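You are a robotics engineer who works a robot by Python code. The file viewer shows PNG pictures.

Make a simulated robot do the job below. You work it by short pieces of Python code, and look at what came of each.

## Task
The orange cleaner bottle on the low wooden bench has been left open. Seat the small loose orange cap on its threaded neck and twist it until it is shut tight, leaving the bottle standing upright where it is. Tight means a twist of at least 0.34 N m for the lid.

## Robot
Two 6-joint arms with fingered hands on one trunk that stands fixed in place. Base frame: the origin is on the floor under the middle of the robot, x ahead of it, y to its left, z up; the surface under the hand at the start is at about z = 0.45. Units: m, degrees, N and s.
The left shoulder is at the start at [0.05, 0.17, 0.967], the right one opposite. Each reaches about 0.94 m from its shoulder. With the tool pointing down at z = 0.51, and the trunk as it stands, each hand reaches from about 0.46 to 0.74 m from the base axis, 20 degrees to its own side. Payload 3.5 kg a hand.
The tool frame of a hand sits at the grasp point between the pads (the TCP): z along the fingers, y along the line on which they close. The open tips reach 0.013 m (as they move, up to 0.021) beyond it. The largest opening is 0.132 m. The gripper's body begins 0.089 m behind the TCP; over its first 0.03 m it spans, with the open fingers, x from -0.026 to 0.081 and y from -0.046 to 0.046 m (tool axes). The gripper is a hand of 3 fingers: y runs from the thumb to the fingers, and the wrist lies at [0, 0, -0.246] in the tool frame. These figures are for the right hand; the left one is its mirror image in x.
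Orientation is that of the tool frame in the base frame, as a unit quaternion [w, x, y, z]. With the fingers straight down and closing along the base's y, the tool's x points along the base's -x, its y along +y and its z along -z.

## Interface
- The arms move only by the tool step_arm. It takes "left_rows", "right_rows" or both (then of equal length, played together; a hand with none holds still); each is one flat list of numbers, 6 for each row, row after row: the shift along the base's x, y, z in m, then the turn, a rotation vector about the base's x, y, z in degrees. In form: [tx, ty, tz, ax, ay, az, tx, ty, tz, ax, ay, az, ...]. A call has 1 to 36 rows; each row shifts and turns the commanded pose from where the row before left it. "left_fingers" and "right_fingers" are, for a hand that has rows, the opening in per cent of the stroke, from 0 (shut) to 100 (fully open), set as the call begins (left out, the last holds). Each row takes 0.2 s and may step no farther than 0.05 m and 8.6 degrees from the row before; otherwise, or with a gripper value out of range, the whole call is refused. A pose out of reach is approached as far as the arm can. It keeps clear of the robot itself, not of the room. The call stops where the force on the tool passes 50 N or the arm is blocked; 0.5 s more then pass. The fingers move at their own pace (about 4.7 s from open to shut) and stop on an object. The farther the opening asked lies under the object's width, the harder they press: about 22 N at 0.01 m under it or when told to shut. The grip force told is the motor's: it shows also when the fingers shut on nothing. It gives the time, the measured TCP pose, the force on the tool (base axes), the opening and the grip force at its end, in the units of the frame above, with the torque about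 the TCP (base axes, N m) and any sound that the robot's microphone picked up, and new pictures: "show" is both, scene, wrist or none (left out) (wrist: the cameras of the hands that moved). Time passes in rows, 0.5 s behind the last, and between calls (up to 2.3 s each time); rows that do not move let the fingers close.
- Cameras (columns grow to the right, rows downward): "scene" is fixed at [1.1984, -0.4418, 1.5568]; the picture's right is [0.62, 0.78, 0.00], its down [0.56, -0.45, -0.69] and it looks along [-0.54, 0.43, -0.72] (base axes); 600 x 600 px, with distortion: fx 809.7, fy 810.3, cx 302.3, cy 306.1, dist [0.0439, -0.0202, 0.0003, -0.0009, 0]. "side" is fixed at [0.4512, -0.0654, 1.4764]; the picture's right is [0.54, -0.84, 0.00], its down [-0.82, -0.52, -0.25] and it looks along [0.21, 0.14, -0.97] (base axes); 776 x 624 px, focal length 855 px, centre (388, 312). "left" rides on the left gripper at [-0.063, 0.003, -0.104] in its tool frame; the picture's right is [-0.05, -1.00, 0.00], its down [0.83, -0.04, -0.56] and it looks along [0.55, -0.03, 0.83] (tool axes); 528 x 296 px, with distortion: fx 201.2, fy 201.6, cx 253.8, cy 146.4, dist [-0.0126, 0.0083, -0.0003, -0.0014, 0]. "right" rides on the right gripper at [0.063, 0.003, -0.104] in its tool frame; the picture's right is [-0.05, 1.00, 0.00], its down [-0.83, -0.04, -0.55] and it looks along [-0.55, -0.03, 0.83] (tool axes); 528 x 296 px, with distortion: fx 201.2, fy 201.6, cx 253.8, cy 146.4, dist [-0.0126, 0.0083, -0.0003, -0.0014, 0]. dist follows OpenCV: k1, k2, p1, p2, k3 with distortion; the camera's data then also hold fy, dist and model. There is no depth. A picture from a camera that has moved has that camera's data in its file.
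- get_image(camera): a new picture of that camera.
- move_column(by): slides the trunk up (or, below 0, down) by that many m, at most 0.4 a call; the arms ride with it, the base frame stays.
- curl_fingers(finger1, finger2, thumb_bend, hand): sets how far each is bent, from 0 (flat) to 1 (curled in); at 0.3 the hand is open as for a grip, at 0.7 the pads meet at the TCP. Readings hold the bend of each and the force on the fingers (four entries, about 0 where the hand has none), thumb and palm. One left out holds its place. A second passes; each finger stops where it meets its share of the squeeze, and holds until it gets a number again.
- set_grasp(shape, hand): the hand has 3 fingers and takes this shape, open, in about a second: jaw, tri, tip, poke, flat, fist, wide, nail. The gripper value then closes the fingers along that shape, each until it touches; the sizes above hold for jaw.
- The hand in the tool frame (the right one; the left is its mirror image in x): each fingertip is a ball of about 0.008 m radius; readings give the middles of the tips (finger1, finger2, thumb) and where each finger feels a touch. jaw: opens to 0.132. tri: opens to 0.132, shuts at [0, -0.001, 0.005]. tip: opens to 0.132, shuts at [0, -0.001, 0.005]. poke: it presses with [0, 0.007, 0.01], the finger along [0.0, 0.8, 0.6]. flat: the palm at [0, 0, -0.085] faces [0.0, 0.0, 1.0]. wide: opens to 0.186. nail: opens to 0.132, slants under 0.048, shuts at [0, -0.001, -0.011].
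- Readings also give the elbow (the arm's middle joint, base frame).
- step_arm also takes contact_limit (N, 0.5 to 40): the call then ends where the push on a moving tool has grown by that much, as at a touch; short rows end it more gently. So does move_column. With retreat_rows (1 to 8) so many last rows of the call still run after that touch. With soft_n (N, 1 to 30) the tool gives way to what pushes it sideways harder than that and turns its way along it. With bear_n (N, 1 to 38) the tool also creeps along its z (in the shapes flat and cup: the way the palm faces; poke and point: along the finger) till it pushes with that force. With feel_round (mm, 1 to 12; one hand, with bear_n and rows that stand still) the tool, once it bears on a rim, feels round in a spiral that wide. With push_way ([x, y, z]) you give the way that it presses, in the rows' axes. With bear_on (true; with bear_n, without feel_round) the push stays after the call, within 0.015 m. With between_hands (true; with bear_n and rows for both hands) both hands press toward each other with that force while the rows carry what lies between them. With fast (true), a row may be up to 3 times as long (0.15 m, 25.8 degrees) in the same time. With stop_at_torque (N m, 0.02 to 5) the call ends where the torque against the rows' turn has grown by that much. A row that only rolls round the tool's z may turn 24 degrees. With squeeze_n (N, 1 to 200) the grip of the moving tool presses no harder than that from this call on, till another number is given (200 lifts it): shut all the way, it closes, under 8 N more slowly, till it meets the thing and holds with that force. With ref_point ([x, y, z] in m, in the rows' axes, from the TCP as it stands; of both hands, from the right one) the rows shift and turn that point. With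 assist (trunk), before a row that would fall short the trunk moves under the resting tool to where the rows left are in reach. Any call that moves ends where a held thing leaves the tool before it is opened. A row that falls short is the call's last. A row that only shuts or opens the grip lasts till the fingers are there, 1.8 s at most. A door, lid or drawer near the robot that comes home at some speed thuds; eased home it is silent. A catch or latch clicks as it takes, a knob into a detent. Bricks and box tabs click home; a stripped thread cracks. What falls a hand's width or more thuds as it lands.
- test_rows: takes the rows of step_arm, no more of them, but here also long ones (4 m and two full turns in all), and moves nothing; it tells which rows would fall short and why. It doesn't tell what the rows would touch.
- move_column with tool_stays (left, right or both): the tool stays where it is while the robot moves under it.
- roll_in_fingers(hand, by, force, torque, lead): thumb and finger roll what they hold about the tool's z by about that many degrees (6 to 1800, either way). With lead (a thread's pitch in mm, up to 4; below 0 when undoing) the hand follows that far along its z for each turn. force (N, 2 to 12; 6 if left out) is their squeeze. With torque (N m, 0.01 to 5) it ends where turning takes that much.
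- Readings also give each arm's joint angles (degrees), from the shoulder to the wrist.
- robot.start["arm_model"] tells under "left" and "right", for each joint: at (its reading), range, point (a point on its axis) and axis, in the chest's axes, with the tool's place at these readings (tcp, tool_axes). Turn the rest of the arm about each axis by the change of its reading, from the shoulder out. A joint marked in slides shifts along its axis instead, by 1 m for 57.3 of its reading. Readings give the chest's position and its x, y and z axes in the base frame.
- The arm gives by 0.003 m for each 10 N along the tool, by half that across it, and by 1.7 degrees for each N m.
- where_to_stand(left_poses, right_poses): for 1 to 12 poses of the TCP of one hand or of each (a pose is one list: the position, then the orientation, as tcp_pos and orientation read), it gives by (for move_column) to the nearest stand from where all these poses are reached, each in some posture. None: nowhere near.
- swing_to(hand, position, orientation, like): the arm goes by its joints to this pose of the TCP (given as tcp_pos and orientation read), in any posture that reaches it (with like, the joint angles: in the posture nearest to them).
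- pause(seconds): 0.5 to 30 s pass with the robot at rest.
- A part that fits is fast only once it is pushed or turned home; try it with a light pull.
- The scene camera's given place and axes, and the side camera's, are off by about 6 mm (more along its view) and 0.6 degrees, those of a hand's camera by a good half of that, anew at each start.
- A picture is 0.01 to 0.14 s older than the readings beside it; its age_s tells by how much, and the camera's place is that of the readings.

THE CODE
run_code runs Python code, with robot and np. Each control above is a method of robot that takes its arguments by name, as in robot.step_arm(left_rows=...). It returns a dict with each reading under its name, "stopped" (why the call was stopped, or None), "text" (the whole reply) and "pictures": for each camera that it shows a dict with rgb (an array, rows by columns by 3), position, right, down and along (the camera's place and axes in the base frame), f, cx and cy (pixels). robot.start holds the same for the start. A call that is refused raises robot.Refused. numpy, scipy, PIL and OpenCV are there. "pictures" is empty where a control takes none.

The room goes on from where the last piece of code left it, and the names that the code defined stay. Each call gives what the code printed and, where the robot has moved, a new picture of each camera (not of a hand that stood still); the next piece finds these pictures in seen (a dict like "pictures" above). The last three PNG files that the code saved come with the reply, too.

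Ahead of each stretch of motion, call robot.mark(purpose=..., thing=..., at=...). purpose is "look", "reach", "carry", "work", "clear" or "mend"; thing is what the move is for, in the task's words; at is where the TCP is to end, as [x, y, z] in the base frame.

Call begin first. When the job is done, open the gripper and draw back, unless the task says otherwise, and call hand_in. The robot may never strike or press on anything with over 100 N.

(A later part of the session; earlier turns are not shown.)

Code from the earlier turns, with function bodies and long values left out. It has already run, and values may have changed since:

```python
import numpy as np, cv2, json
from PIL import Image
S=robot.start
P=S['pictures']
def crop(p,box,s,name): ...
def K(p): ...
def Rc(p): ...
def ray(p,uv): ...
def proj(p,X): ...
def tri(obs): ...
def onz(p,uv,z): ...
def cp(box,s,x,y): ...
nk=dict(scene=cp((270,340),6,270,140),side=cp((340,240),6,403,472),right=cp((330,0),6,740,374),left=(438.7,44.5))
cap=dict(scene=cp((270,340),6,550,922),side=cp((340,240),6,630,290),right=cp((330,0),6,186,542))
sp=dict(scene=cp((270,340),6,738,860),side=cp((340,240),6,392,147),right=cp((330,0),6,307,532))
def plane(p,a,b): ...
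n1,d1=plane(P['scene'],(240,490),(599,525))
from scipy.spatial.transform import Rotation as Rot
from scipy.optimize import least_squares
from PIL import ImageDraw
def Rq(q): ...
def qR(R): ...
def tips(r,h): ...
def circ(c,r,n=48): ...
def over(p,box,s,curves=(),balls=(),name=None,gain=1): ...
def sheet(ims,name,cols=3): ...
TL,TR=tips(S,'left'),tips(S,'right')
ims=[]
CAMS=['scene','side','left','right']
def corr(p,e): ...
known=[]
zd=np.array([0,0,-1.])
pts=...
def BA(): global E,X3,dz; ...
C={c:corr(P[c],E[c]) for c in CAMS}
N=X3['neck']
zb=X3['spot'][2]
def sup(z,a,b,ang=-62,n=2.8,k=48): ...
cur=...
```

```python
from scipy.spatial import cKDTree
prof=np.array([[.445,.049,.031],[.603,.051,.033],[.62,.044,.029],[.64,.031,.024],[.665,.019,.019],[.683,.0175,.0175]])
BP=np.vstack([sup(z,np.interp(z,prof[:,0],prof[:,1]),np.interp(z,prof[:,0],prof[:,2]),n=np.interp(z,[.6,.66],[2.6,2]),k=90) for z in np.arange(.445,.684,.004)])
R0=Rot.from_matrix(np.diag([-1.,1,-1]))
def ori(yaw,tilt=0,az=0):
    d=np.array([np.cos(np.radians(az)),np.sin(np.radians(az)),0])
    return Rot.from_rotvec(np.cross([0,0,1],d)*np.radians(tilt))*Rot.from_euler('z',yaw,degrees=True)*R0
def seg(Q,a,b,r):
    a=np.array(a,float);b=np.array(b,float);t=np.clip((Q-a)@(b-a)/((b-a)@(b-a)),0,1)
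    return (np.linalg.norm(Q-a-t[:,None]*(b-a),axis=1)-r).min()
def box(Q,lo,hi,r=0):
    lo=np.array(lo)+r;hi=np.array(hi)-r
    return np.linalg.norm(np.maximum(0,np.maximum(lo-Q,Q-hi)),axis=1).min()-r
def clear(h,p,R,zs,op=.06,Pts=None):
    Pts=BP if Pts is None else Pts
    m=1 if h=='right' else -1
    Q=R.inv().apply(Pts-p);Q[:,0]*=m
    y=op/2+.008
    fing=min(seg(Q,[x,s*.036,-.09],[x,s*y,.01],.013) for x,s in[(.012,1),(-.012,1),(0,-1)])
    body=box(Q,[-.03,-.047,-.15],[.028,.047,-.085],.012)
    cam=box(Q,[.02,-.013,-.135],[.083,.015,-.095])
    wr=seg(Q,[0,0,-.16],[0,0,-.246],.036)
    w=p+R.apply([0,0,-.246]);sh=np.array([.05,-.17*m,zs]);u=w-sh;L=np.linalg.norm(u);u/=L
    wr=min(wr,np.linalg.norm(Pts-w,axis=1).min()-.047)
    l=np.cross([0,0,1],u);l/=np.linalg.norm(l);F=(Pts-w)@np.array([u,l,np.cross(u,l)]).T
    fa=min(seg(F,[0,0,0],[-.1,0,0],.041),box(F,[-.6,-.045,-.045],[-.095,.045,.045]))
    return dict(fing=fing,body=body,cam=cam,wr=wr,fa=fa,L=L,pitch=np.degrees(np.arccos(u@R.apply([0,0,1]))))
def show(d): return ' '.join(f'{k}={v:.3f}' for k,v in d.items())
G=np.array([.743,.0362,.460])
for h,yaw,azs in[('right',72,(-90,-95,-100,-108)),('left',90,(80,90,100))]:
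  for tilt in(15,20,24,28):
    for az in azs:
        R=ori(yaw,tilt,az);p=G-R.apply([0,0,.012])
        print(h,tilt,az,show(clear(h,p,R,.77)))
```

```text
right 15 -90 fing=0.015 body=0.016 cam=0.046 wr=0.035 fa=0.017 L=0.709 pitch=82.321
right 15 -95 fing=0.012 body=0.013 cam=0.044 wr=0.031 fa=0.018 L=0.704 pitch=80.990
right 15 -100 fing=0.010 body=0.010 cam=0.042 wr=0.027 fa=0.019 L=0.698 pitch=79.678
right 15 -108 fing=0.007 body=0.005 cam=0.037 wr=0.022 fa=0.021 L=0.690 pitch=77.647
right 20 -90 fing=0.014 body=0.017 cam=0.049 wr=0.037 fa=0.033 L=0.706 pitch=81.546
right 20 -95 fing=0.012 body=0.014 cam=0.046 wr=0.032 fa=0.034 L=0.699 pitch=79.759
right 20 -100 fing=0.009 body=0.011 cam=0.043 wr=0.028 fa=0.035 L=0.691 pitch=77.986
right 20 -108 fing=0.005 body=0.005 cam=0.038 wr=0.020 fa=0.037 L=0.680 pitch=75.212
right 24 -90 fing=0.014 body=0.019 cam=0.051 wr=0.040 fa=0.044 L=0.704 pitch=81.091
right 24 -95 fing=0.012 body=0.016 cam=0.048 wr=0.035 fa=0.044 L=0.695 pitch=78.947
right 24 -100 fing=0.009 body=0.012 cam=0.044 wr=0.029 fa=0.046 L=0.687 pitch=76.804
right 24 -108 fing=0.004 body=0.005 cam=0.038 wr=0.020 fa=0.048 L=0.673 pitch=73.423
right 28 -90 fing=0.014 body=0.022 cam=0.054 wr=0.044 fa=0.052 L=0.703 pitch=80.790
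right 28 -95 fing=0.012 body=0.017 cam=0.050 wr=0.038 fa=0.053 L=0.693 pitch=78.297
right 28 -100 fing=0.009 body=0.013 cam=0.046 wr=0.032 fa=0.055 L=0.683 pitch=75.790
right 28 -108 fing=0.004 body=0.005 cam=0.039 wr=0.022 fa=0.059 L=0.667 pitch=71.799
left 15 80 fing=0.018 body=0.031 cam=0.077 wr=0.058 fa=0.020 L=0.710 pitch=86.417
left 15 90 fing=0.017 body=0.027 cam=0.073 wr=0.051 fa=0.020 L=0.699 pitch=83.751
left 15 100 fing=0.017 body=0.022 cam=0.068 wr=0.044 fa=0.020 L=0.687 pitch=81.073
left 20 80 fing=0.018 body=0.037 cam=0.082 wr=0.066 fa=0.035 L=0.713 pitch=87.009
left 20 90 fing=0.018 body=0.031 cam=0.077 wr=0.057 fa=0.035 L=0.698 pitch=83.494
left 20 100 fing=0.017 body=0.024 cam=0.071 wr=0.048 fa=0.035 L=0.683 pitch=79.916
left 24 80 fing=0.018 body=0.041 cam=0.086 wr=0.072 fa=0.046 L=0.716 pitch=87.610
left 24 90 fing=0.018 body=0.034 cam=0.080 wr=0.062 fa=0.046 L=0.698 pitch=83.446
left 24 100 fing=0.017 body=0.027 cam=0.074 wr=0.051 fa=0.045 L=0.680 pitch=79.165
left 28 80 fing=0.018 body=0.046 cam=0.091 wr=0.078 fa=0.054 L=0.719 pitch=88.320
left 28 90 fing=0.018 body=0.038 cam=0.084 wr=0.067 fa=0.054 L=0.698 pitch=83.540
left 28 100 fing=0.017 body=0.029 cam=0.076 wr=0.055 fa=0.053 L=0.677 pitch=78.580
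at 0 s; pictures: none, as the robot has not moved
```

```python
for yaw in(55,60,67,72):
  for tilt,az in[(18,-103),(20,-100),(20,-103),(22,-100)]:
    R=ori(yaw,tilt,az);p=G-R.apply([0,0,.012])
    hs=R.apply([[.012,.024,0],[-.012,.024,0],[0,-.027,0]])[:,2]
    print(yaw,tilt,az,show(clear('right',p,R,.76,.056)),hs)
RG=ori(67,20,-101);pG=G-RG.apply([0,0,.012])
RL=ori(-62,72,118);pL=np.array([N[0],N[1],.555])-RL.apply([0,0,.008]);pLpre=pL-RL.apply([0,0,.09])
pose=lambda p,R:[float(x) for x in p]+qR(R)
r=robot.where_to_stand(right_poses=[pose(pG,RG),pose(N+[0,0,.05],RG),pose(N+[0,0,.07],ori(90))],left_poses=[pose(pLpre,RL),pose(pL,RL),pose(pL,RL)])
print(r['text'])
print(show(clear('left',pL,RL,.76,.1)),show(clear('left',pLpre,RL,.76,.1)))
```

```text
55 18 -103 fing=0.009 body=0.006 cam=0.030 wr=0.025 fa=0.029 L=0.689 pitch=78.488 [-0.0007  0.0062 -0.0031]
55 20 -100 fing=0.010 body=0.009 cam=0.033 wr=0.028 fa=0.034 L=0.691 pitch=78.766 [-0.0003  0.0072 -0.0039]
55 20 -103 fing=0.008 body=0.006 cam=0.032 wr=0.025 fa=0.035 L=0.686 pitch=77.721 [-0.0007  0.0069 -0.0035]
55 22 -100 fing=0.010 body=0.009 cam=0.035 wr=0.028 fa=0.040 L=0.688 pitch=78.147 [-0.0003  0.0079 -0.0043]
60 18 -103 fing=0.008 body=0.007 cam=0.034 wr=0.025 fa=0.029 L=0.689 pitch=78.488 [-0.0014  0.0057 -0.0024]
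60 20 -100 fing=0.009 body=0.009 cam=0.037 wr=0.028 fa=0.034 L=0.691 pitch=78.766 [-0.001   0.0067 -0.0032]
60 20 -103 fing=0.008 body=0.007 cam=0.035 wr=0.025 fa=0.035 L=0.686 pitch=77.721 [-0.0015  0.0063 -0.0027]
60 22 -100 fing=0.009 body=0.009 cam=0.038 wr=0.028 fa=0.040 L=0.688 pitch=78.147 [-0.0011  0.0073 -0.0035]
67 18 -103 fing=0.008 body=0.008 cam=0.038 wr=0.025 fa=0.029 L=0.689 pitch=78.488 [-0.0024  0.0049 -0.0014]
67 20 -100 fing=0.009 body=0.010 cam=0.041 wr=0.028 fa=0.034 L=0.691 pitch=78.766 [-0.0022  0.0058 -0.0021]
67 20 -103 fing=0.007 body=0.008 cam=0.039 wr=0.025 fa=0.035 L=0.686 pitch=77.721 [-0.0026  0.0055 -0.0016]
67 22 -100 fing=0.009 body=0.010 cam=0.042 wr=0.028 fa=0.040 L=0.688 pitch=78.147 [-0.0024  0.0064 -0.0023]
72 18 -103 fing=0.008 body=0.009 cam=0.041 wr=0.025 fa=0.029 L=0.689 pitch=78.488 [-0.003   0.0043 -0.0007]
72 20 -100 fing=0.009 body=0.011 cam=0.043 wr=0.028 fa=0.034 L=0.691 pitch=78.766 [-0.0029  0.0052 -0.0013]
72 20 -103 fing=0.008 body=0.009 cam=0.041 wr=0.025 fa=0.035 L=0.686 pitch=77.721 [-0.0034  0.0048 -0.0008]
72 22 -100 fing=0.009 body=0.011 cam=0.043 wr=0.028 fa=0.040 L=0.688 pitch=78.147 [-0.0032  0.0057 -0.0014]
by: None
fing=0.007 body=0.032 cam=0.040 wr=0.073 fa=0.152 L=0.496 pitch=67.555 fing=0.039 body=0.121 cam=0.130 wr=0.161 fa=0.242 L=0.469 pitch=77.772
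at 0 s; pictures: scene, side
```

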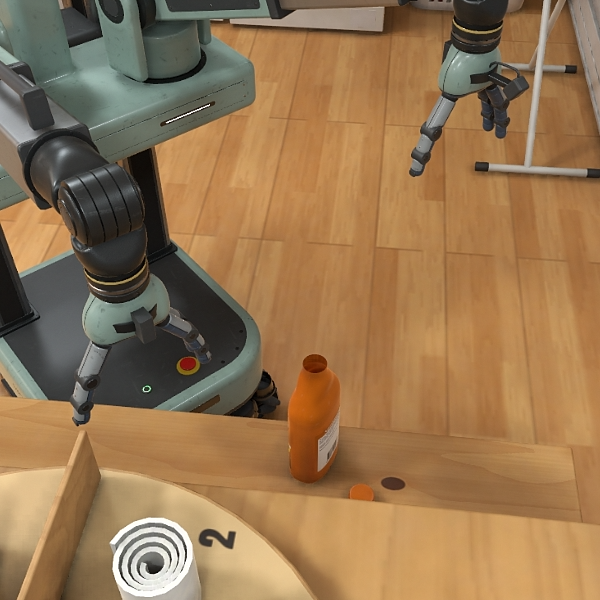

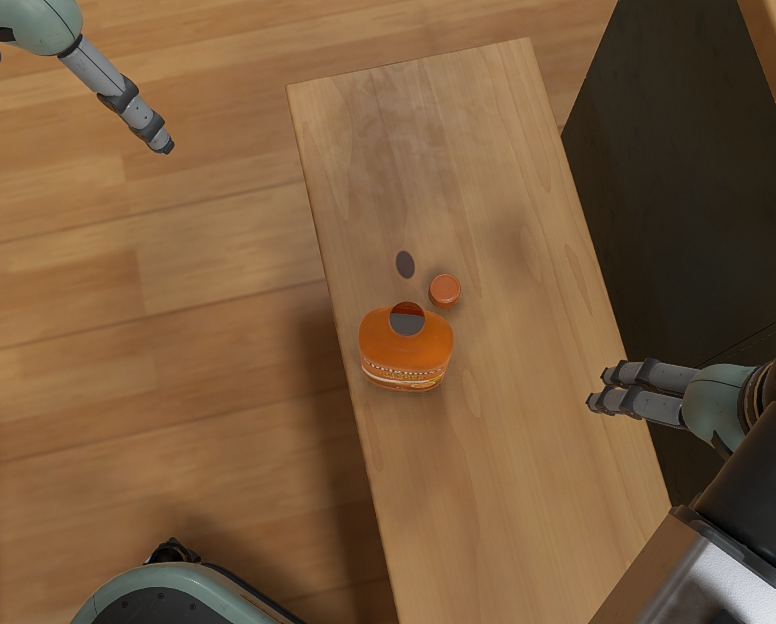

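```python
def wts(**k): return robot.where_to_stand(**k)['text']
print('grasp',wts(right_poses=[pose(pG,RG)]))
print('neck tilt',wts(right_poses=[pose(N+[0,0,.05],RG)]))
print('neck',wts(right_poses=[pose(N+[0,0,.07],ori(90))]))
print('left',wts(left_poses=[pose(pLpre,RL),pose(pL,RL)]))
for h,yaw,tilt,az in[('right',72,20,-104),('right',72,20,-108),('right',72,24,-100),('right',72,24,-104),('right',72,24,-108),('right',72,28,-100),('right',72,28,-104),('right',72,28,-110),('left',90,15,100),('left',90,15,105),('left',90,15,110),('left',90,15,115),('left',90,15,125),('left',90,18,110)]:
    R=ori(yaw,tilt,az);p=G-R.apply([0,0,.012])
    print(h,tilt,az,show(clear(h,p,R,.76,.056)),wts(**{h+'_poses':[pose(p,R)]}))
```

```text
grasp by: None
neck tilt by: 0.0
neck by: 0.0
left by: -0.1
right 20 -104 fing=0.007 body=0.008 cam=0.040 wr=0.024 fa=0.035 L=0.685 pitch=77.375 by: None
right 20 -108 fing=0.005 body=0.005 cam=0.038 wr=0.020 fa=0.036 L=0.679 pitch=76.010 by: None
right 24 -100 fing=0.009 body=0.012 cam=0.044 wr=0.029 fa=0.045 L=0.686 pitch=77.567 by: None
right 24 -104 fing=0.007 body=0.009 cam=0.041 wr=0.025 fa=0.047 L=0.679 pitch=75.876 by: None
right 24 -108 fing=0.004 body=0.005 cam=0.038 wr=0.020 fa=0.047 L=0.672 pitch=74.208 by: None
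right 28 -100 fing=0.010 body=0.013 cam=0.046 wr=0.032 fa=0.055 L=0.681 pitch=76.531 by: None
right 28 -104 fing=0.007 body=0.009 cam=0.043 wr=0.027 fa=0.057 L=0.673 pitch=74.540 by: None
right 28 -110 fing=0.003 body=0.003 cam=0.038 wr=0.019 fa=0.057 L=0.662 pitch=71.586 by: -0.3
left 15 100 fing=0.019 body=0.022 cam=0.068 wr=0.044 fa=0.019 L=0.687 pitch=81.877 by: None
left 15 105 fing=0.019 body=0.019 cam=0.066 wr=0.041 fa=0.020 L=0.681 pitch=80.566 by: None
left 15 110 fing=0.017 body=0.017 cam=0.064 wr=0.037 fa=0.021 L=0.676 pitch=79.284 by: None
left 15 115 fing=0.015 body=0.014 cam=0.062 wr=0.033 fa=0.023 L=0.671 pitch=78.043 by: None
left 15 125 fing=0.011 body=0.008 cam=0.056 wr=0.026 fa=0.020 L=0.661 pitch=75.731 by: None
left 18 110 fing=0.017 body=0.017 cam=0.065 wr=0.038 fa=0.030 L=0.671 pitch=78.000 by: None
at 0 s; pictures: scene, side
```

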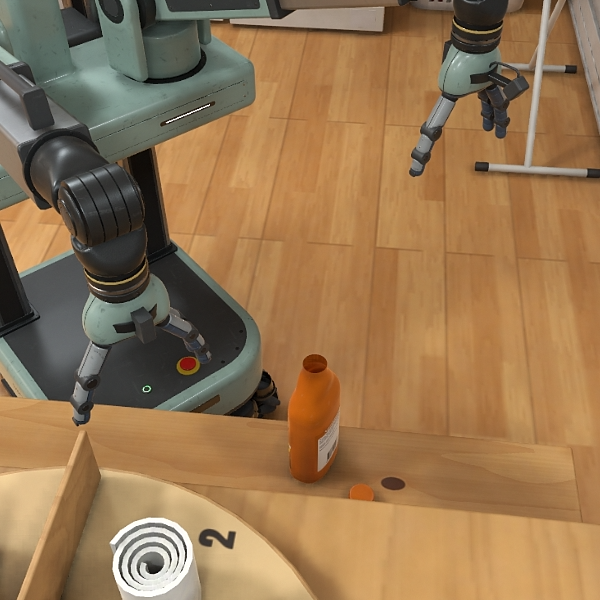

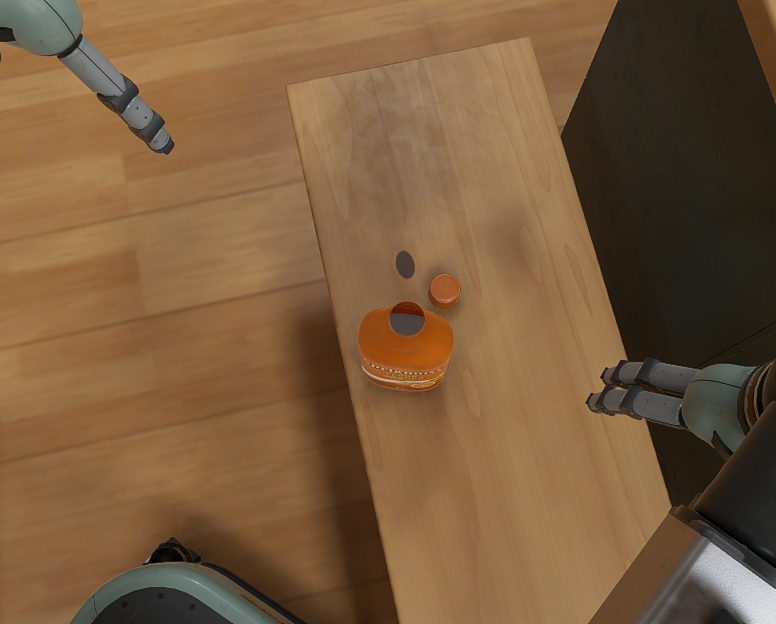

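```python
for h,m in(('right',1),('left',-1)):
    p0=np.array(S[h+'_tcp_pos']);w=p0+[0,0,.246];sh=np.array([.05,-.17*m,.967]);u=w-sh;L0=np.linalg.norm(u);u/=L0
    for L in(.66,.67,.68,.685,.69,.695,.70,.71,.73):
        r=robot.test_rows(**{h+'_rows':[float(x) for x in u*(L-L0)]+[0,0,0]})
        print(h,round(L0,4),L,r['text'].replace('\n',' | '))
```

```text
right 0.6003 0.66 every row is in reach | right fingertips at the last pose, as now bent (base frame): [[0.682, -0.149, 0.847], [0.706, -0.149, 0.847], [0.694, -0.298, 0.848]]
right 0.6003 0.67 every row is in reach | right fingertips at the last pose, as now bent (base frame): [[0.691, -0.15, 0.849], [0.715, -0.15, 0.849], [0.703, -0.299, 0.85]]
right 0.6003 0.68 every row is in reach | right fingertips at the last pose, as now bent (base frame): [[0.701, -0.151, 0.851], [0.725, -0.151, 0.851], [0.713, -0.3, 0.852]]
right 0.6003 0.685 every row is in reach | right fingertips at the last pose, as now bent (base frame): [[0.706, -0.151, 0.852], [0.73, -0.151, 0.852], [0.718, -0.3, 0.853]]
right 0.6003 0.69 every row is in reach | right fingertips at the last pose, as now bent (base frame): [[0.711, -0.152, 0.853], [0.735, -0.152, 0.853], [0.723, -0.301, 0.854]]
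right 0.6003 0.695 every row is in reach | right fingertips at the last pose, as now bent (base frame): [[0.716, -0.152, 0.854], [0.74, -0.152, 0.854], [0.728, -0.301, 0.855]]
right 0.6003 0.7 right hand would fall short: row 1 (row 1: joint 3 at its end (1 is at the shoulder); short by 0.004 m and 0.0 degrees; the last pose is in reach with the trunk moved by 0.05 m; with assist the robot looks for a place from which the rows are in reach) | right fingertips at the last pose, as now bent (base frame): [[0.721, -0.153, 0.855], [0.745, -0.153, 0.855], [0.733, -0.302, 0.856]]
right 0.6003 0.71 right hand would fall short: row 1 (row 1: joint 3 at its end (1 is at the shoulder); short by 0.013 m and 0.0 degrees; the last pose is in reach with the trunk moved by 0.1 m; with assist the robot looks for a place from which the rows are in reach) | right fingertips at the last pose, as now bent (base frame): [[0.73, -0.153, 0.857], [0.754, -0.153, 0.857], [0.742, -0.302, 0.858]]
right 0.6003 0.73 right hand would fall short: row 1 (row 1: joint 3 at its end (1 is at the shoulder); short by 0.033 m and 0.0 degrees; no clear posture reaches the last pose from here; it does with the tool turned by [0.0, -30.0, 0.0] degrees about the base axes; with assist the robot looks for a place from which the rows are in reach) | right fingertips at the last pose, as now bent (base frame): [[0.75, -0.155, 0.861], [0.774, -0.155, 0.861], [0.762, -0.304, 0.862]]
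left 0.598 0.66 every row is in reach | left fingertips at the last pose, as now bent (base frame): [[0.673, 0.39, 0.92], [0.649, 0.39, 0.92], [0.661, 0.241, 0.921]]
left 0.598 0.67 every row is in reach | left fingertips at the last pose, as now bent (base frame): [[0.682, 0.392, 0.923], [0.658, 0.392, 0.923], [0.67, 0.243, 0.924]]
left 0.598 0.68 every row is in reach | left fingertips at the last pose, as now bent (base frame): [[0.692, 0.394, 0.926], [0.668, 0.394, 0.926], [0.68, 0.245, 0.927]]
left 0.598 0.685 every row is in reach | left fingertips at the last pose, as now bent (base frame): [[0.696, 0.395, 0.928], [0.672, 0.395, 0.928], [0.684, 0.246, 0.929]]
left 0.598 0.69 every row is in reach | left fingertips at the last pose, as now bent (base frame): [[0.701, 0.396, 0.929], [0.677, 0.396, 0.929], [0.689, 0.247, 0.93]]
left 0.598 0.695 every row is in reach | left fingertips at the last pose, as now bent (base frame): [[0.706, 0.398, 0.931], [0.682, 0.398, 0.931], [0.693, 0.249, 0.932]]
left 0.598 0.7 left hand would fall short: row 1 (row 1: joint 3 at its end (1 is at the shoulder); short by 0.005 m and 0.0 degrees; the last pose is in reach with the trunk moved by 0.05 m; with assist the robot looks for a place from which the rows are in reach) | left fingertips at the last pose, as now bent (base frame): [[0.71, 0.399, 0.932], [0.686, 0.399, 0.932], [0.698, 0.25, 0.933]]
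left 0.598 0.71 left hand would fall short: row 1 (row 1: joint 3 at its end (1 is at the shoulder); short by 0.015 m and 0.0 degrees; the last pose is in reach with the trunk moved by 0.05 m; with assist the robot looks for a place from which the rows are in reach) | left fingertips at the last pose, as now bent (base frame): [[0.719, 0.401, 0.935], [0.695, 0.401, 0.935], [0.707, 0.252, 0.936]]
left 0.598 0.73 left hand would fall short: row 1 (row 1: joint 3 at its end (1 is at the shoulder); short by 0.035 m and 0.0 degrees; the last pose is in reach with the trunk moved by 0.2 m; with assist the robot looks for a place from which the rows are in reach) | left fingertips at the last pose, as now bent (base frame): [[0.738, 0.405, 0.941], [0.714, 0.405, 0.941], [0.726, 0.256, 0.942]]
at 0 s; pictures: scene, side
```

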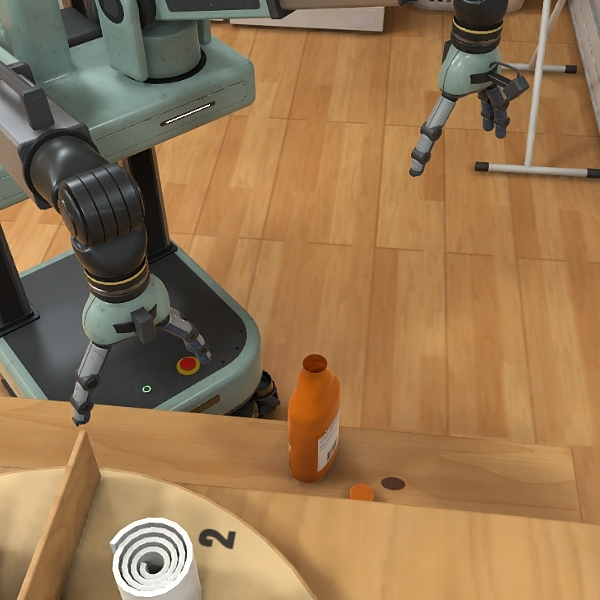

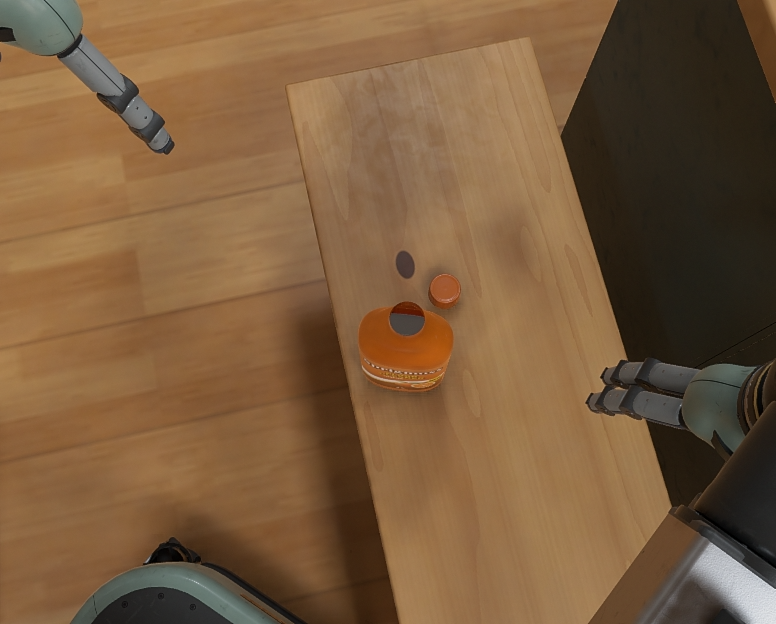

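```python
RG=ori(70,21,-101);pG=G-RG.apply([0,0,.012]);pPre=pG-RG.apply([0,0,.045])
fl=lambda a:[float(x) for x in np.ravel(a)]
def rep(r,hs=('left','right')):
    global last
    last=r
    print('t',r['time'],'stopped',r['stopped'],'chest',r.get('chest position'))
    for h in hs:
        print(h,*[f"{k}={r.get(h+'_'+k)}" for k in('tcp_pos','orientation','force','ft_torque','opening','gripper_force','finger forces','fingertips','joint angles')])
    ex=[k for k in r if k not in S]
    for k in ex: print('  ',k,r[k])
robot.mark(purpose='reach',thing='orange cap',at=fl(pG))
r=robot.move_column(by=-0.21);rep(r)
from scipy.spatial.transform import Slerp
def cur(h): return np.array(last[h+'_tcp_pos']),Rq(last[h+'_orientation'])
def bez(Ps,t):
    Ps=[np.array(p,float) for p in Ps]
    while len(Ps)>1: Ps=[a*(1-t)+b*t for a,b in zip(Ps[:-1],Ps[1:])]
    return Ps[0]
ease=lambda t:.5*t+.5*t*t*(3-2*t)
def path(Ps,Ra,Rb,n,rend=1.):
    sl=Slerp([0,1],Rot.concatenate([Ra,Rb]))
    return [(bez(Ps,ease(t)),sl(ease(min(1,t/rend)))) for t in np.linspace(0,1,n+1)]
def rows(pa):
    return np.array([np.r_[b[0]-a[0],np.degrees((b[1]*a[1].inv()).as_rotvec())] for a,b in zip(pa[:-1],pa[1:])])
zs=last['chest position'][2]+.001
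p,R=cur('right');paR=path([p,[.73,-.09,.59],pPre],R,RG,14,.85)
p,R=cur('left');paL=path([p,[.565,.17,.61],pLpre],R,RL,14)
for (p,R),(p2,R2) in zip(paR,paL): print(show(clear('right',p,R,zs,.08)),'|',show(clear('left',p2,R2,zs,.1)))
print(np.linalg.norm(rows(paL)[:,3:],axis=1).max(),np.linalg.norm(rows(paR)[:,3:],axis=1).max())
print(robot.test_rows(right_rows=fl(rows(paR+[(pG,RG)])),left_rows=fl(rows(paL+[(pLpre,RL)])))['text'])
```

```text
t 3.2 stopped None chest [-0.0009, 0.0002, 0.7596]
left tcp_pos=[0.6032, 0.302, 0.6948] orientation=[0.0, -0.001, 1.0, 0.0] force=[0.2, -0.3, 0.5] ft_torque=[0.05, -0.03, 0.02] opening=0.1319 gripper_force=0.0 finger forces=[0.2, 0.0, 0.0, 0.0, 0.1, 0.0] fingertips=[[-0.0125, 0.0748, 0.0047], [0.0122, 0.0738, 0.0043], [-0.0002, -0.0745, 0.004]] joint angles=[13.4, 107.9, 0.0, 10.2, 0.0, -107.9, 76.6]
right tcp_pos=[0.6362, -0.2185, 0.6301] orientation=[0.001, 0.001, 1.0, 0.0] force=[0.5, 0.2, 0.2] ft_torque=[0.02, 0.04, 0.01] opening=0.1318 gripper_force=0.0 finger forces=[0.0, 0.0, 0.0, 0.0, 0.0, 0.0] fingertips=[[0.0121, 0.0739, 0.0046], [-0.0115, 0.0745, 0.0046], [-0.0001, -0.0745, 0.0038]] joint angles=[4.8, 101.3, 0.0, 10.3, 0.0, -101.4, -94.7]
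fing=0.139 body=0.189 cam=0.220 wr=0.219 fa=0.236 L=0.599 pitch=101.004 | fing=0.172 body=0.235 cam=0.265 wr=0.274 fa=0.285 L=0.597 pitch=107.581
fing=0.127 body=0.179 cam=0.210 wr=0.210 fa=0.228 L=0.602 pitch=99.852 | fing=0.160 body=0.225 cam=0.254 wr=0.266 fa=0.284 L=0.580 pitch=105.045
fing=0.112 body=0.166 cam=0.198 wr=0.198 fa=0.219 L=0.606 pitch=98.349 | fing=0.146 body=0.214 cam=0.240 wr=0.256 fa=0.282 L=0.558 pitch=101.707
fing=0.095 body=0.151 cam=0.184 wr=0.185 fa=0.207 L=0.611 pitch=96.596 | fing=0.130 body=0.202 cam=0.223 wr=0.246 fa=0.282 L=0.534 pitch=97.697
fing=0.078 body=0.135 cam=0.168 wr=0.170 fa=0.195 L=0.617 pitch=94.702 | fing=0.113 body=0.191 cam=0.206 wr=0.237 fa=0.284 L=0.509 pitch=93.183
fing=0.061 body=0.119 cam=0.152 wr=0.155 fa=0.181 L=0.623 pitch=92.776 | fing=0.098 body=0.182 cam=0.190 wr=0.228 fa=0.288 L=0.485 pitch=88.400
fing=0.045 body=0.102 cam=0.136 wr=0.139 fa=0.166 L=0.630 pitch=90.920 | fing=0.084 body=0.174 cam=0.176 wr=0.221 fa=0.286 L=0.464 pitch=83.666
fing=0.030 body=0.086 cam=0.120 wr=0.125 fa=0.151 L=0.638 pitch=89.213 | fing=0.073 body=0.168 cam=0.164 wr=0.215 fa=0.282 L=0.448 pitch=79.386
fing=0.018 body=0.070 cam=0.104 wr=0.111 fa=0.136 L=0.646 pitch=87.708 | fing=0.064 body=0.159 cam=0.156 wr=0.206 fa=0.279 L=0.437 pitch=76.000
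fing=0.009 body=0.055 cam=0.090 wr=0.099 fa=0.120 L=0.654 pitch=86.418 | fing=0.057 body=0.152 cam=0.150 wr=0.197 fa=0.275 L=0.432 pitch=73.856
fing=0.005 body=0.042 cam=0.078 wr=0.088 fa=0.105 L=0.662 pitch=85.326 | fing=0.052 body=0.145 cam=0.146 wr=0.188 fa=0.267 L=0.434 pitch=73.072
fing=-0.000 body=0.032 cam=0.067 wr=0.076 fa=0.091 L=0.669 pitch=84.390 | fing=0.049 body=0.138 cam=0.144 wr=0.180 fa=0.259 L=0.440 pitch=73.481
fing=-0.001 body=0.024 cam=0.058 wr=0.065 fa=0.079 L=0.674 pitch=83.526 | fing=0.046 body=0.131 cam=0.139 wr=0.172 fa=0.252 L=0.449 pitch=74.697
fing=0.000 body=0.017 cam=0.050 wr=0.055 fa=0.067 L=0.677 pitch=82.523 | fing=0.043 body=0.125 cam=0.134 wr=0.166 fa=0.246 L=0.460 pitch=76.262
fing=0.002 body=0.012 cam=0.046 wr=0.048 fa=0.057 L=0.680 pitch=81.750 | fing=0.039 body=0.121 cam=0.130 wr=0.161 fa=0.242 L=0.469 pitch=77.752
8.203574526016704 7.60783830385266
every row is in reach
left fingertips at the last pose, as now bent (base frame): [[0.663, 0.139, 0.596], [0.66, 0.146, 0.573], [0.53, 0.074, 0.585]]
right fingertips at the last pose, as now bent (base frame): [[0.668, 0.048, 0.467], [0.676, 0.069, 0.475], [0.812, 0.008, 0.464]]
at 3 s; pictures: scene, right, left, side
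```

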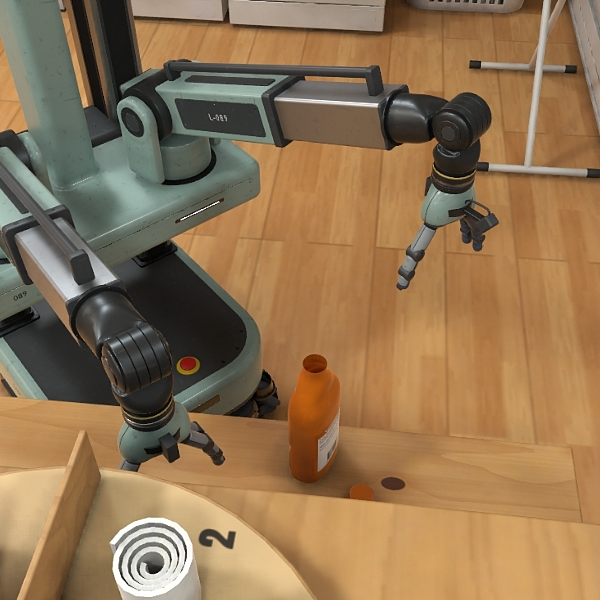

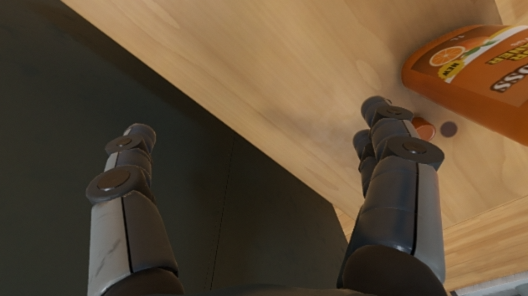

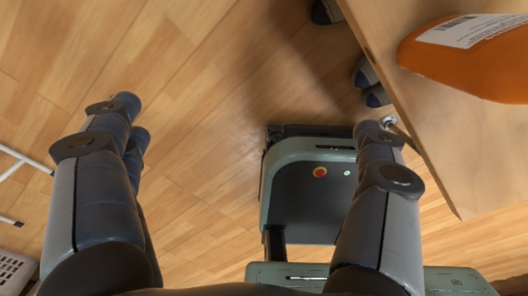

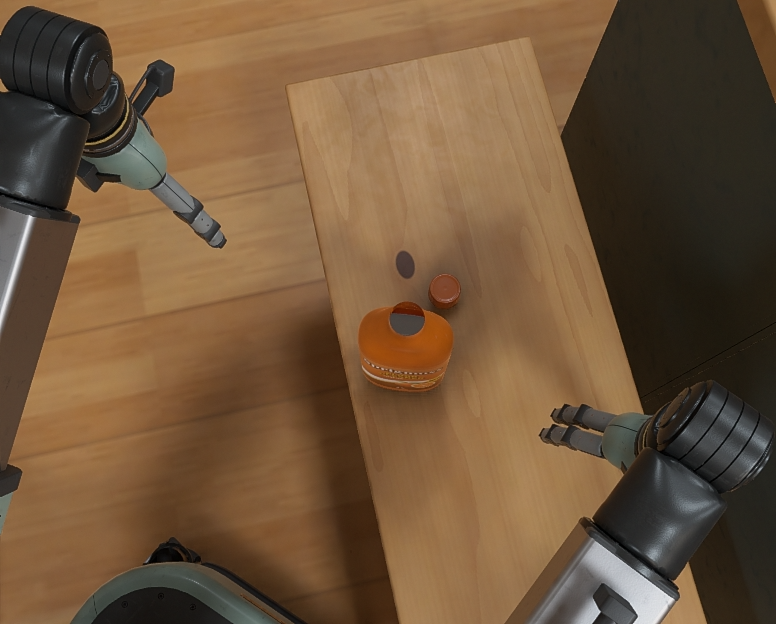

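```python
P1=dict(seen);r1=last
pPre=pG-RG.apply([0,0,.045])+[.008,0,0]
n=20
p,R=cur('right');paR=path([p,[.735,-.10,.60],[.748,-.02,.54],pPre],R,RG,n,.8)
p,R=cur('left');paL=path([p,[.58,.19,.61],pLpre],R,RL,n)
ok=True
for i,((p,R),(p2,R2)) in enumerate(zip(paR,paL)):
    c=clear('right',p,R,zs,max(.056,.132-.028*.2*i));c2=clear('left',p2,R2,zs,.1)
    w=p+R.apply([0,0,-.246]);th=p+R.apply([0,-.08,0])
    print(i,show(c),round(c2['L'],3),'counter',round((1.05-(w[0]-w[1]))*.707,3),round((1.05-(th[0]-th[1]))*.707,3))
    ok&=min(c['fing'],c['body'],c['wr'],c['fa'])>.01 and c['L']<.693
t=robot.test_rows(right_rows=fl(rows(paR)),left_rows=fl(rows(paL)))['text'];print(t,ok)
if ok and t.startswith('every'):
    robot.mark(purpose='reach',thing='orange cap',at=fl(pG))
    r=robot.step_arm(right_rows=fl(rows(paR)),left_rows=fl(rows(paL)),right_fingers=42,left_fingers=70);rep(r)
```

```text
0 fing=0.113 body=0.189 cam=0.220 wr=0.219 fa=0.236 L=0.599 pitch=101.004 0.597 counter 0.138 0.082
1 fing=0.105 body=0.180 cam=0.210 wr=0.210 fa=0.228 L=0.604 pitch=100.123 0.586 counter 0.14 0.08
2 fing=0.096 body=0.169 cam=0.200 wr=0.200 fa=0.219 L=0.609 pitch=99.017 0.574 counter 0.141 0.079
3 fing=0.085 body=0.157 cam=0.188 wr=0.189 fa=0.209 L=0.615 pitch=97.726 0.56 counter 0.143 0.078
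4 fing=0.073 body=0.144 cam=0.175 wr=0.177 fa=0.198 L=0.621 pitch=96.296 0.544 counter 0.145 0.078
5 fing=0.063 body=0.131 cam=0.162 wr=0.164 fa=0.186 L=0.627 pitch=94.777 0.528 counter 0.147 0.079
6 fing=0.053 body=0.119 cam=0.148 wr=0.152 fa=0.175 L=0.634 pitch=93.220 0.512 counter 0.149 0.08
7 fing=0.044 body=0.106 cam=0.135 wr=0.140 fa=0.162 L=0.640 pitch=91.680 0.496 counter 0.15 0.083
8 fing=0.036 body=0.094 cam=0.123 wr=0.129 fa=0.151 L=0.646 pitch=90.206 0.481 counter 0.152 0.087
9 fing=0.030 body=0.082 cam=0.112 wr=0.119 fa=0.139 L=0.652 pitch=88.841 0.468 counter 0.154 0.092
10 fing=0.026 body=0.072 cam=0.102 wr=0.109 fa=0.127 L=0.658 pitch=87.618 0.458 counter 0.155 0.098
11 fing=0.023 body=0.062 cam=0.093 wr=0.101 fa=0.117 L=0.664 pitch=86.558 0.449 counter 0.156 0.104
12 fing=0.021 body=0.053 cam=0.084 wr=0.095 fa=0.107 L=0.669 pitch=85.667 0.444 counter 0.157 0.112
13 fing=0.021 body=0.046 cam=0.077 wr=0.089 fa=0.098 L=0.673 pitch=84.937 0.441 counter 0.159 0.119
14 fing=0.021 body=0.040 cam=0.072 wr=0.082 fa=0.089 L=0.678 pitch=84.348 0.441 counter 0.16 0.127
15 fing=0.020 body=0.035 cam=0.067 wr=0.075 fa=0.082 L=0.681 pitch=83.870 0.443 counter 0.161 0.134
16 fing=0.020 body=0.030 cam=0.064 wr=0.070 fa=0.076 L=0.684 pitch=83.467 0.447 counter 0.163 0.14
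17 fing=0.019 body=0.026 cam=0.059 wr=0.064 fa=0.069 L=0.686 pitch=82.904 0.452 counter 0.167 0.145
18 fing=0.018 body=0.023 cam=0.056 wr=0.060 fa=0.063 L=0.687 pitch=82.442 0.458 counter 0.171 0.148
19 fing=0.017 body=0.021 cam=0.054 wr=0.056 fa=0.059 L=0.687 pitch=82.075 0.464 counter 0.174 0.151
20 fing=0.016 body=0.020 cam=0.052 wr=0.054 fa=0.056 L=0.688 pitch=81.799 0.469 counter 0.176 0.154
every row is in reach
left fingertips at the last pose, as now bent (base frame): [[0.663, 0.139, 0.596], [0.66, 0.146, 0.573], [0.529, 0.074, 0.585]]
right fingertips at the last pose, as now bent (base frame): [[0.673, 0.032, 0.508], [0.681, 0.053, 0.517], [0.817, -0.007, 0.505]] True
t 8.4 stopped None chest [-0.0009, 0.0003, 0.7595]
left tcp_pos=[0.5951, 0.1123, 0.587] orientation=[0.504, 0.416, 0.695, -0.302] force=[0.3, -0.3, 0.2] ft_torque=[0.0, -0.02, 0.02] opening=0.0927 gripper_force=0.0 finger forces=[0.1, 0.0, 0.1, 0.0, 0.1, 0.0] fingertips=[[-0.0119, 0.0532, 0.0051], [0.0126, 0.0536, 0.0046], [-0.0003, -0.0556, 0.0036]] joint angles=[18.9, 78.2, 0.0, 2.8, 73.8, -77.7, -8.6]
right tcp_pos=[0.7465, 0.0173, 0.5148] orientation=[0.129, -0.564, 0.806, 0.125] force=[0.0, -0.2, -0.1] ft_torque=[0.0, -0.01, -0.02] opening=0.0565 gripper_force=0.0 finger forces=[0.0, 0.1, 0.0, 0.1, 0.0, 0.0] fingertips=[[0.0112, 0.0365, 0.0051], [-0.0115, 0.0361, 0.0046], [-0.0004, -0.0375, 0.0037]] joint angles=[-8.4, 88.9, 0.0, 15.3, 19.8, -82.2, -153.1]
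   left joints allow a turn about the tool's z of [160.0, -180.0]
   right joints allow a turn about the tool's z of [320.0, -20.0]
at 8 s; pictures: scene, right, left, side
```

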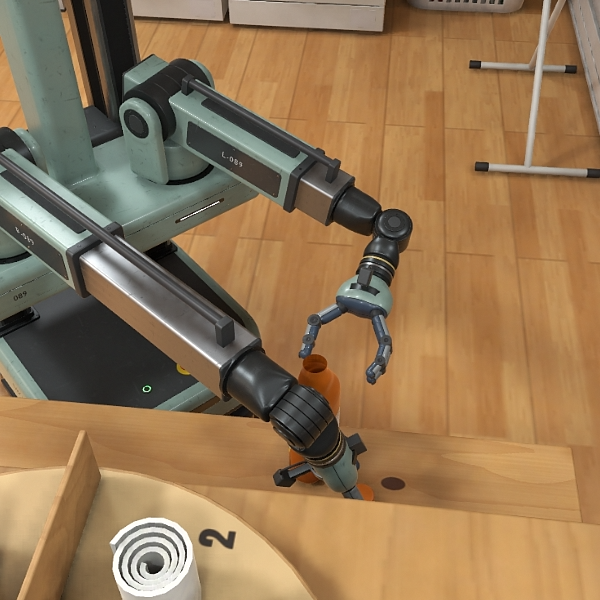

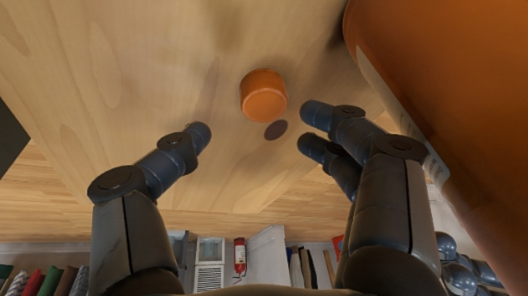

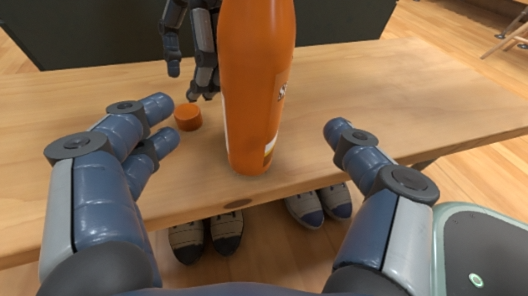

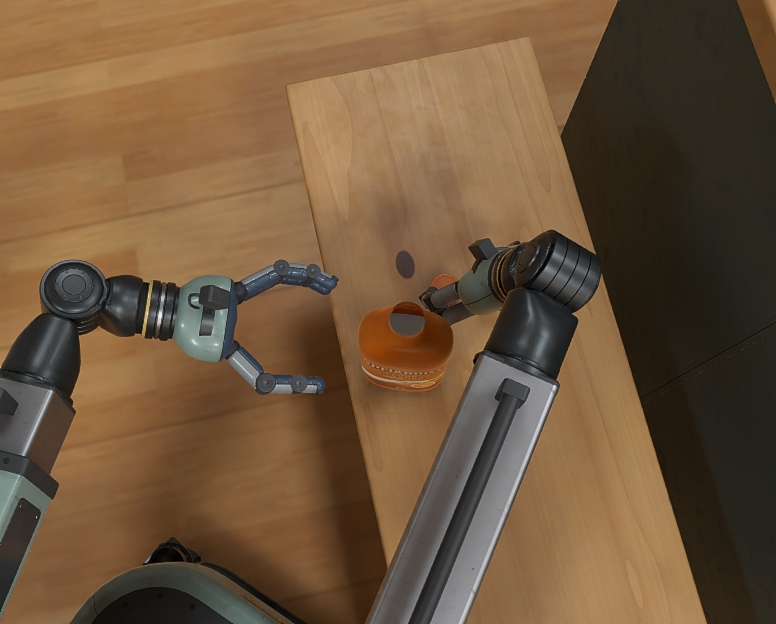

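```python
P2=dict(seen);r2=last
C2={c:corr(P2[c],E[c]) for c in CAMS}
cv_=[circ(N,.017),circ(X3['cap'],.019),circ([*X3['cap'][:2],zb],.019),sup(zb+.005,.05,.03),sup(.595,.05,.03)]
sheet([over(C['side'],(345,255,485,400),5,cv_),over(C2['side'],(345,255,485,400),5,cv_,gain=1.2)],'a.png',2)
over(C2['right'],(160,0,528,296),4,cv_[1:3],name='b.png',gain=1.5)
over(C2['left'],(130,0,330,190),6,cv_[1:],name='c.png',gain=1.4)
```

```text
at 8 s; pictures: a.png, b.png, c.png
```

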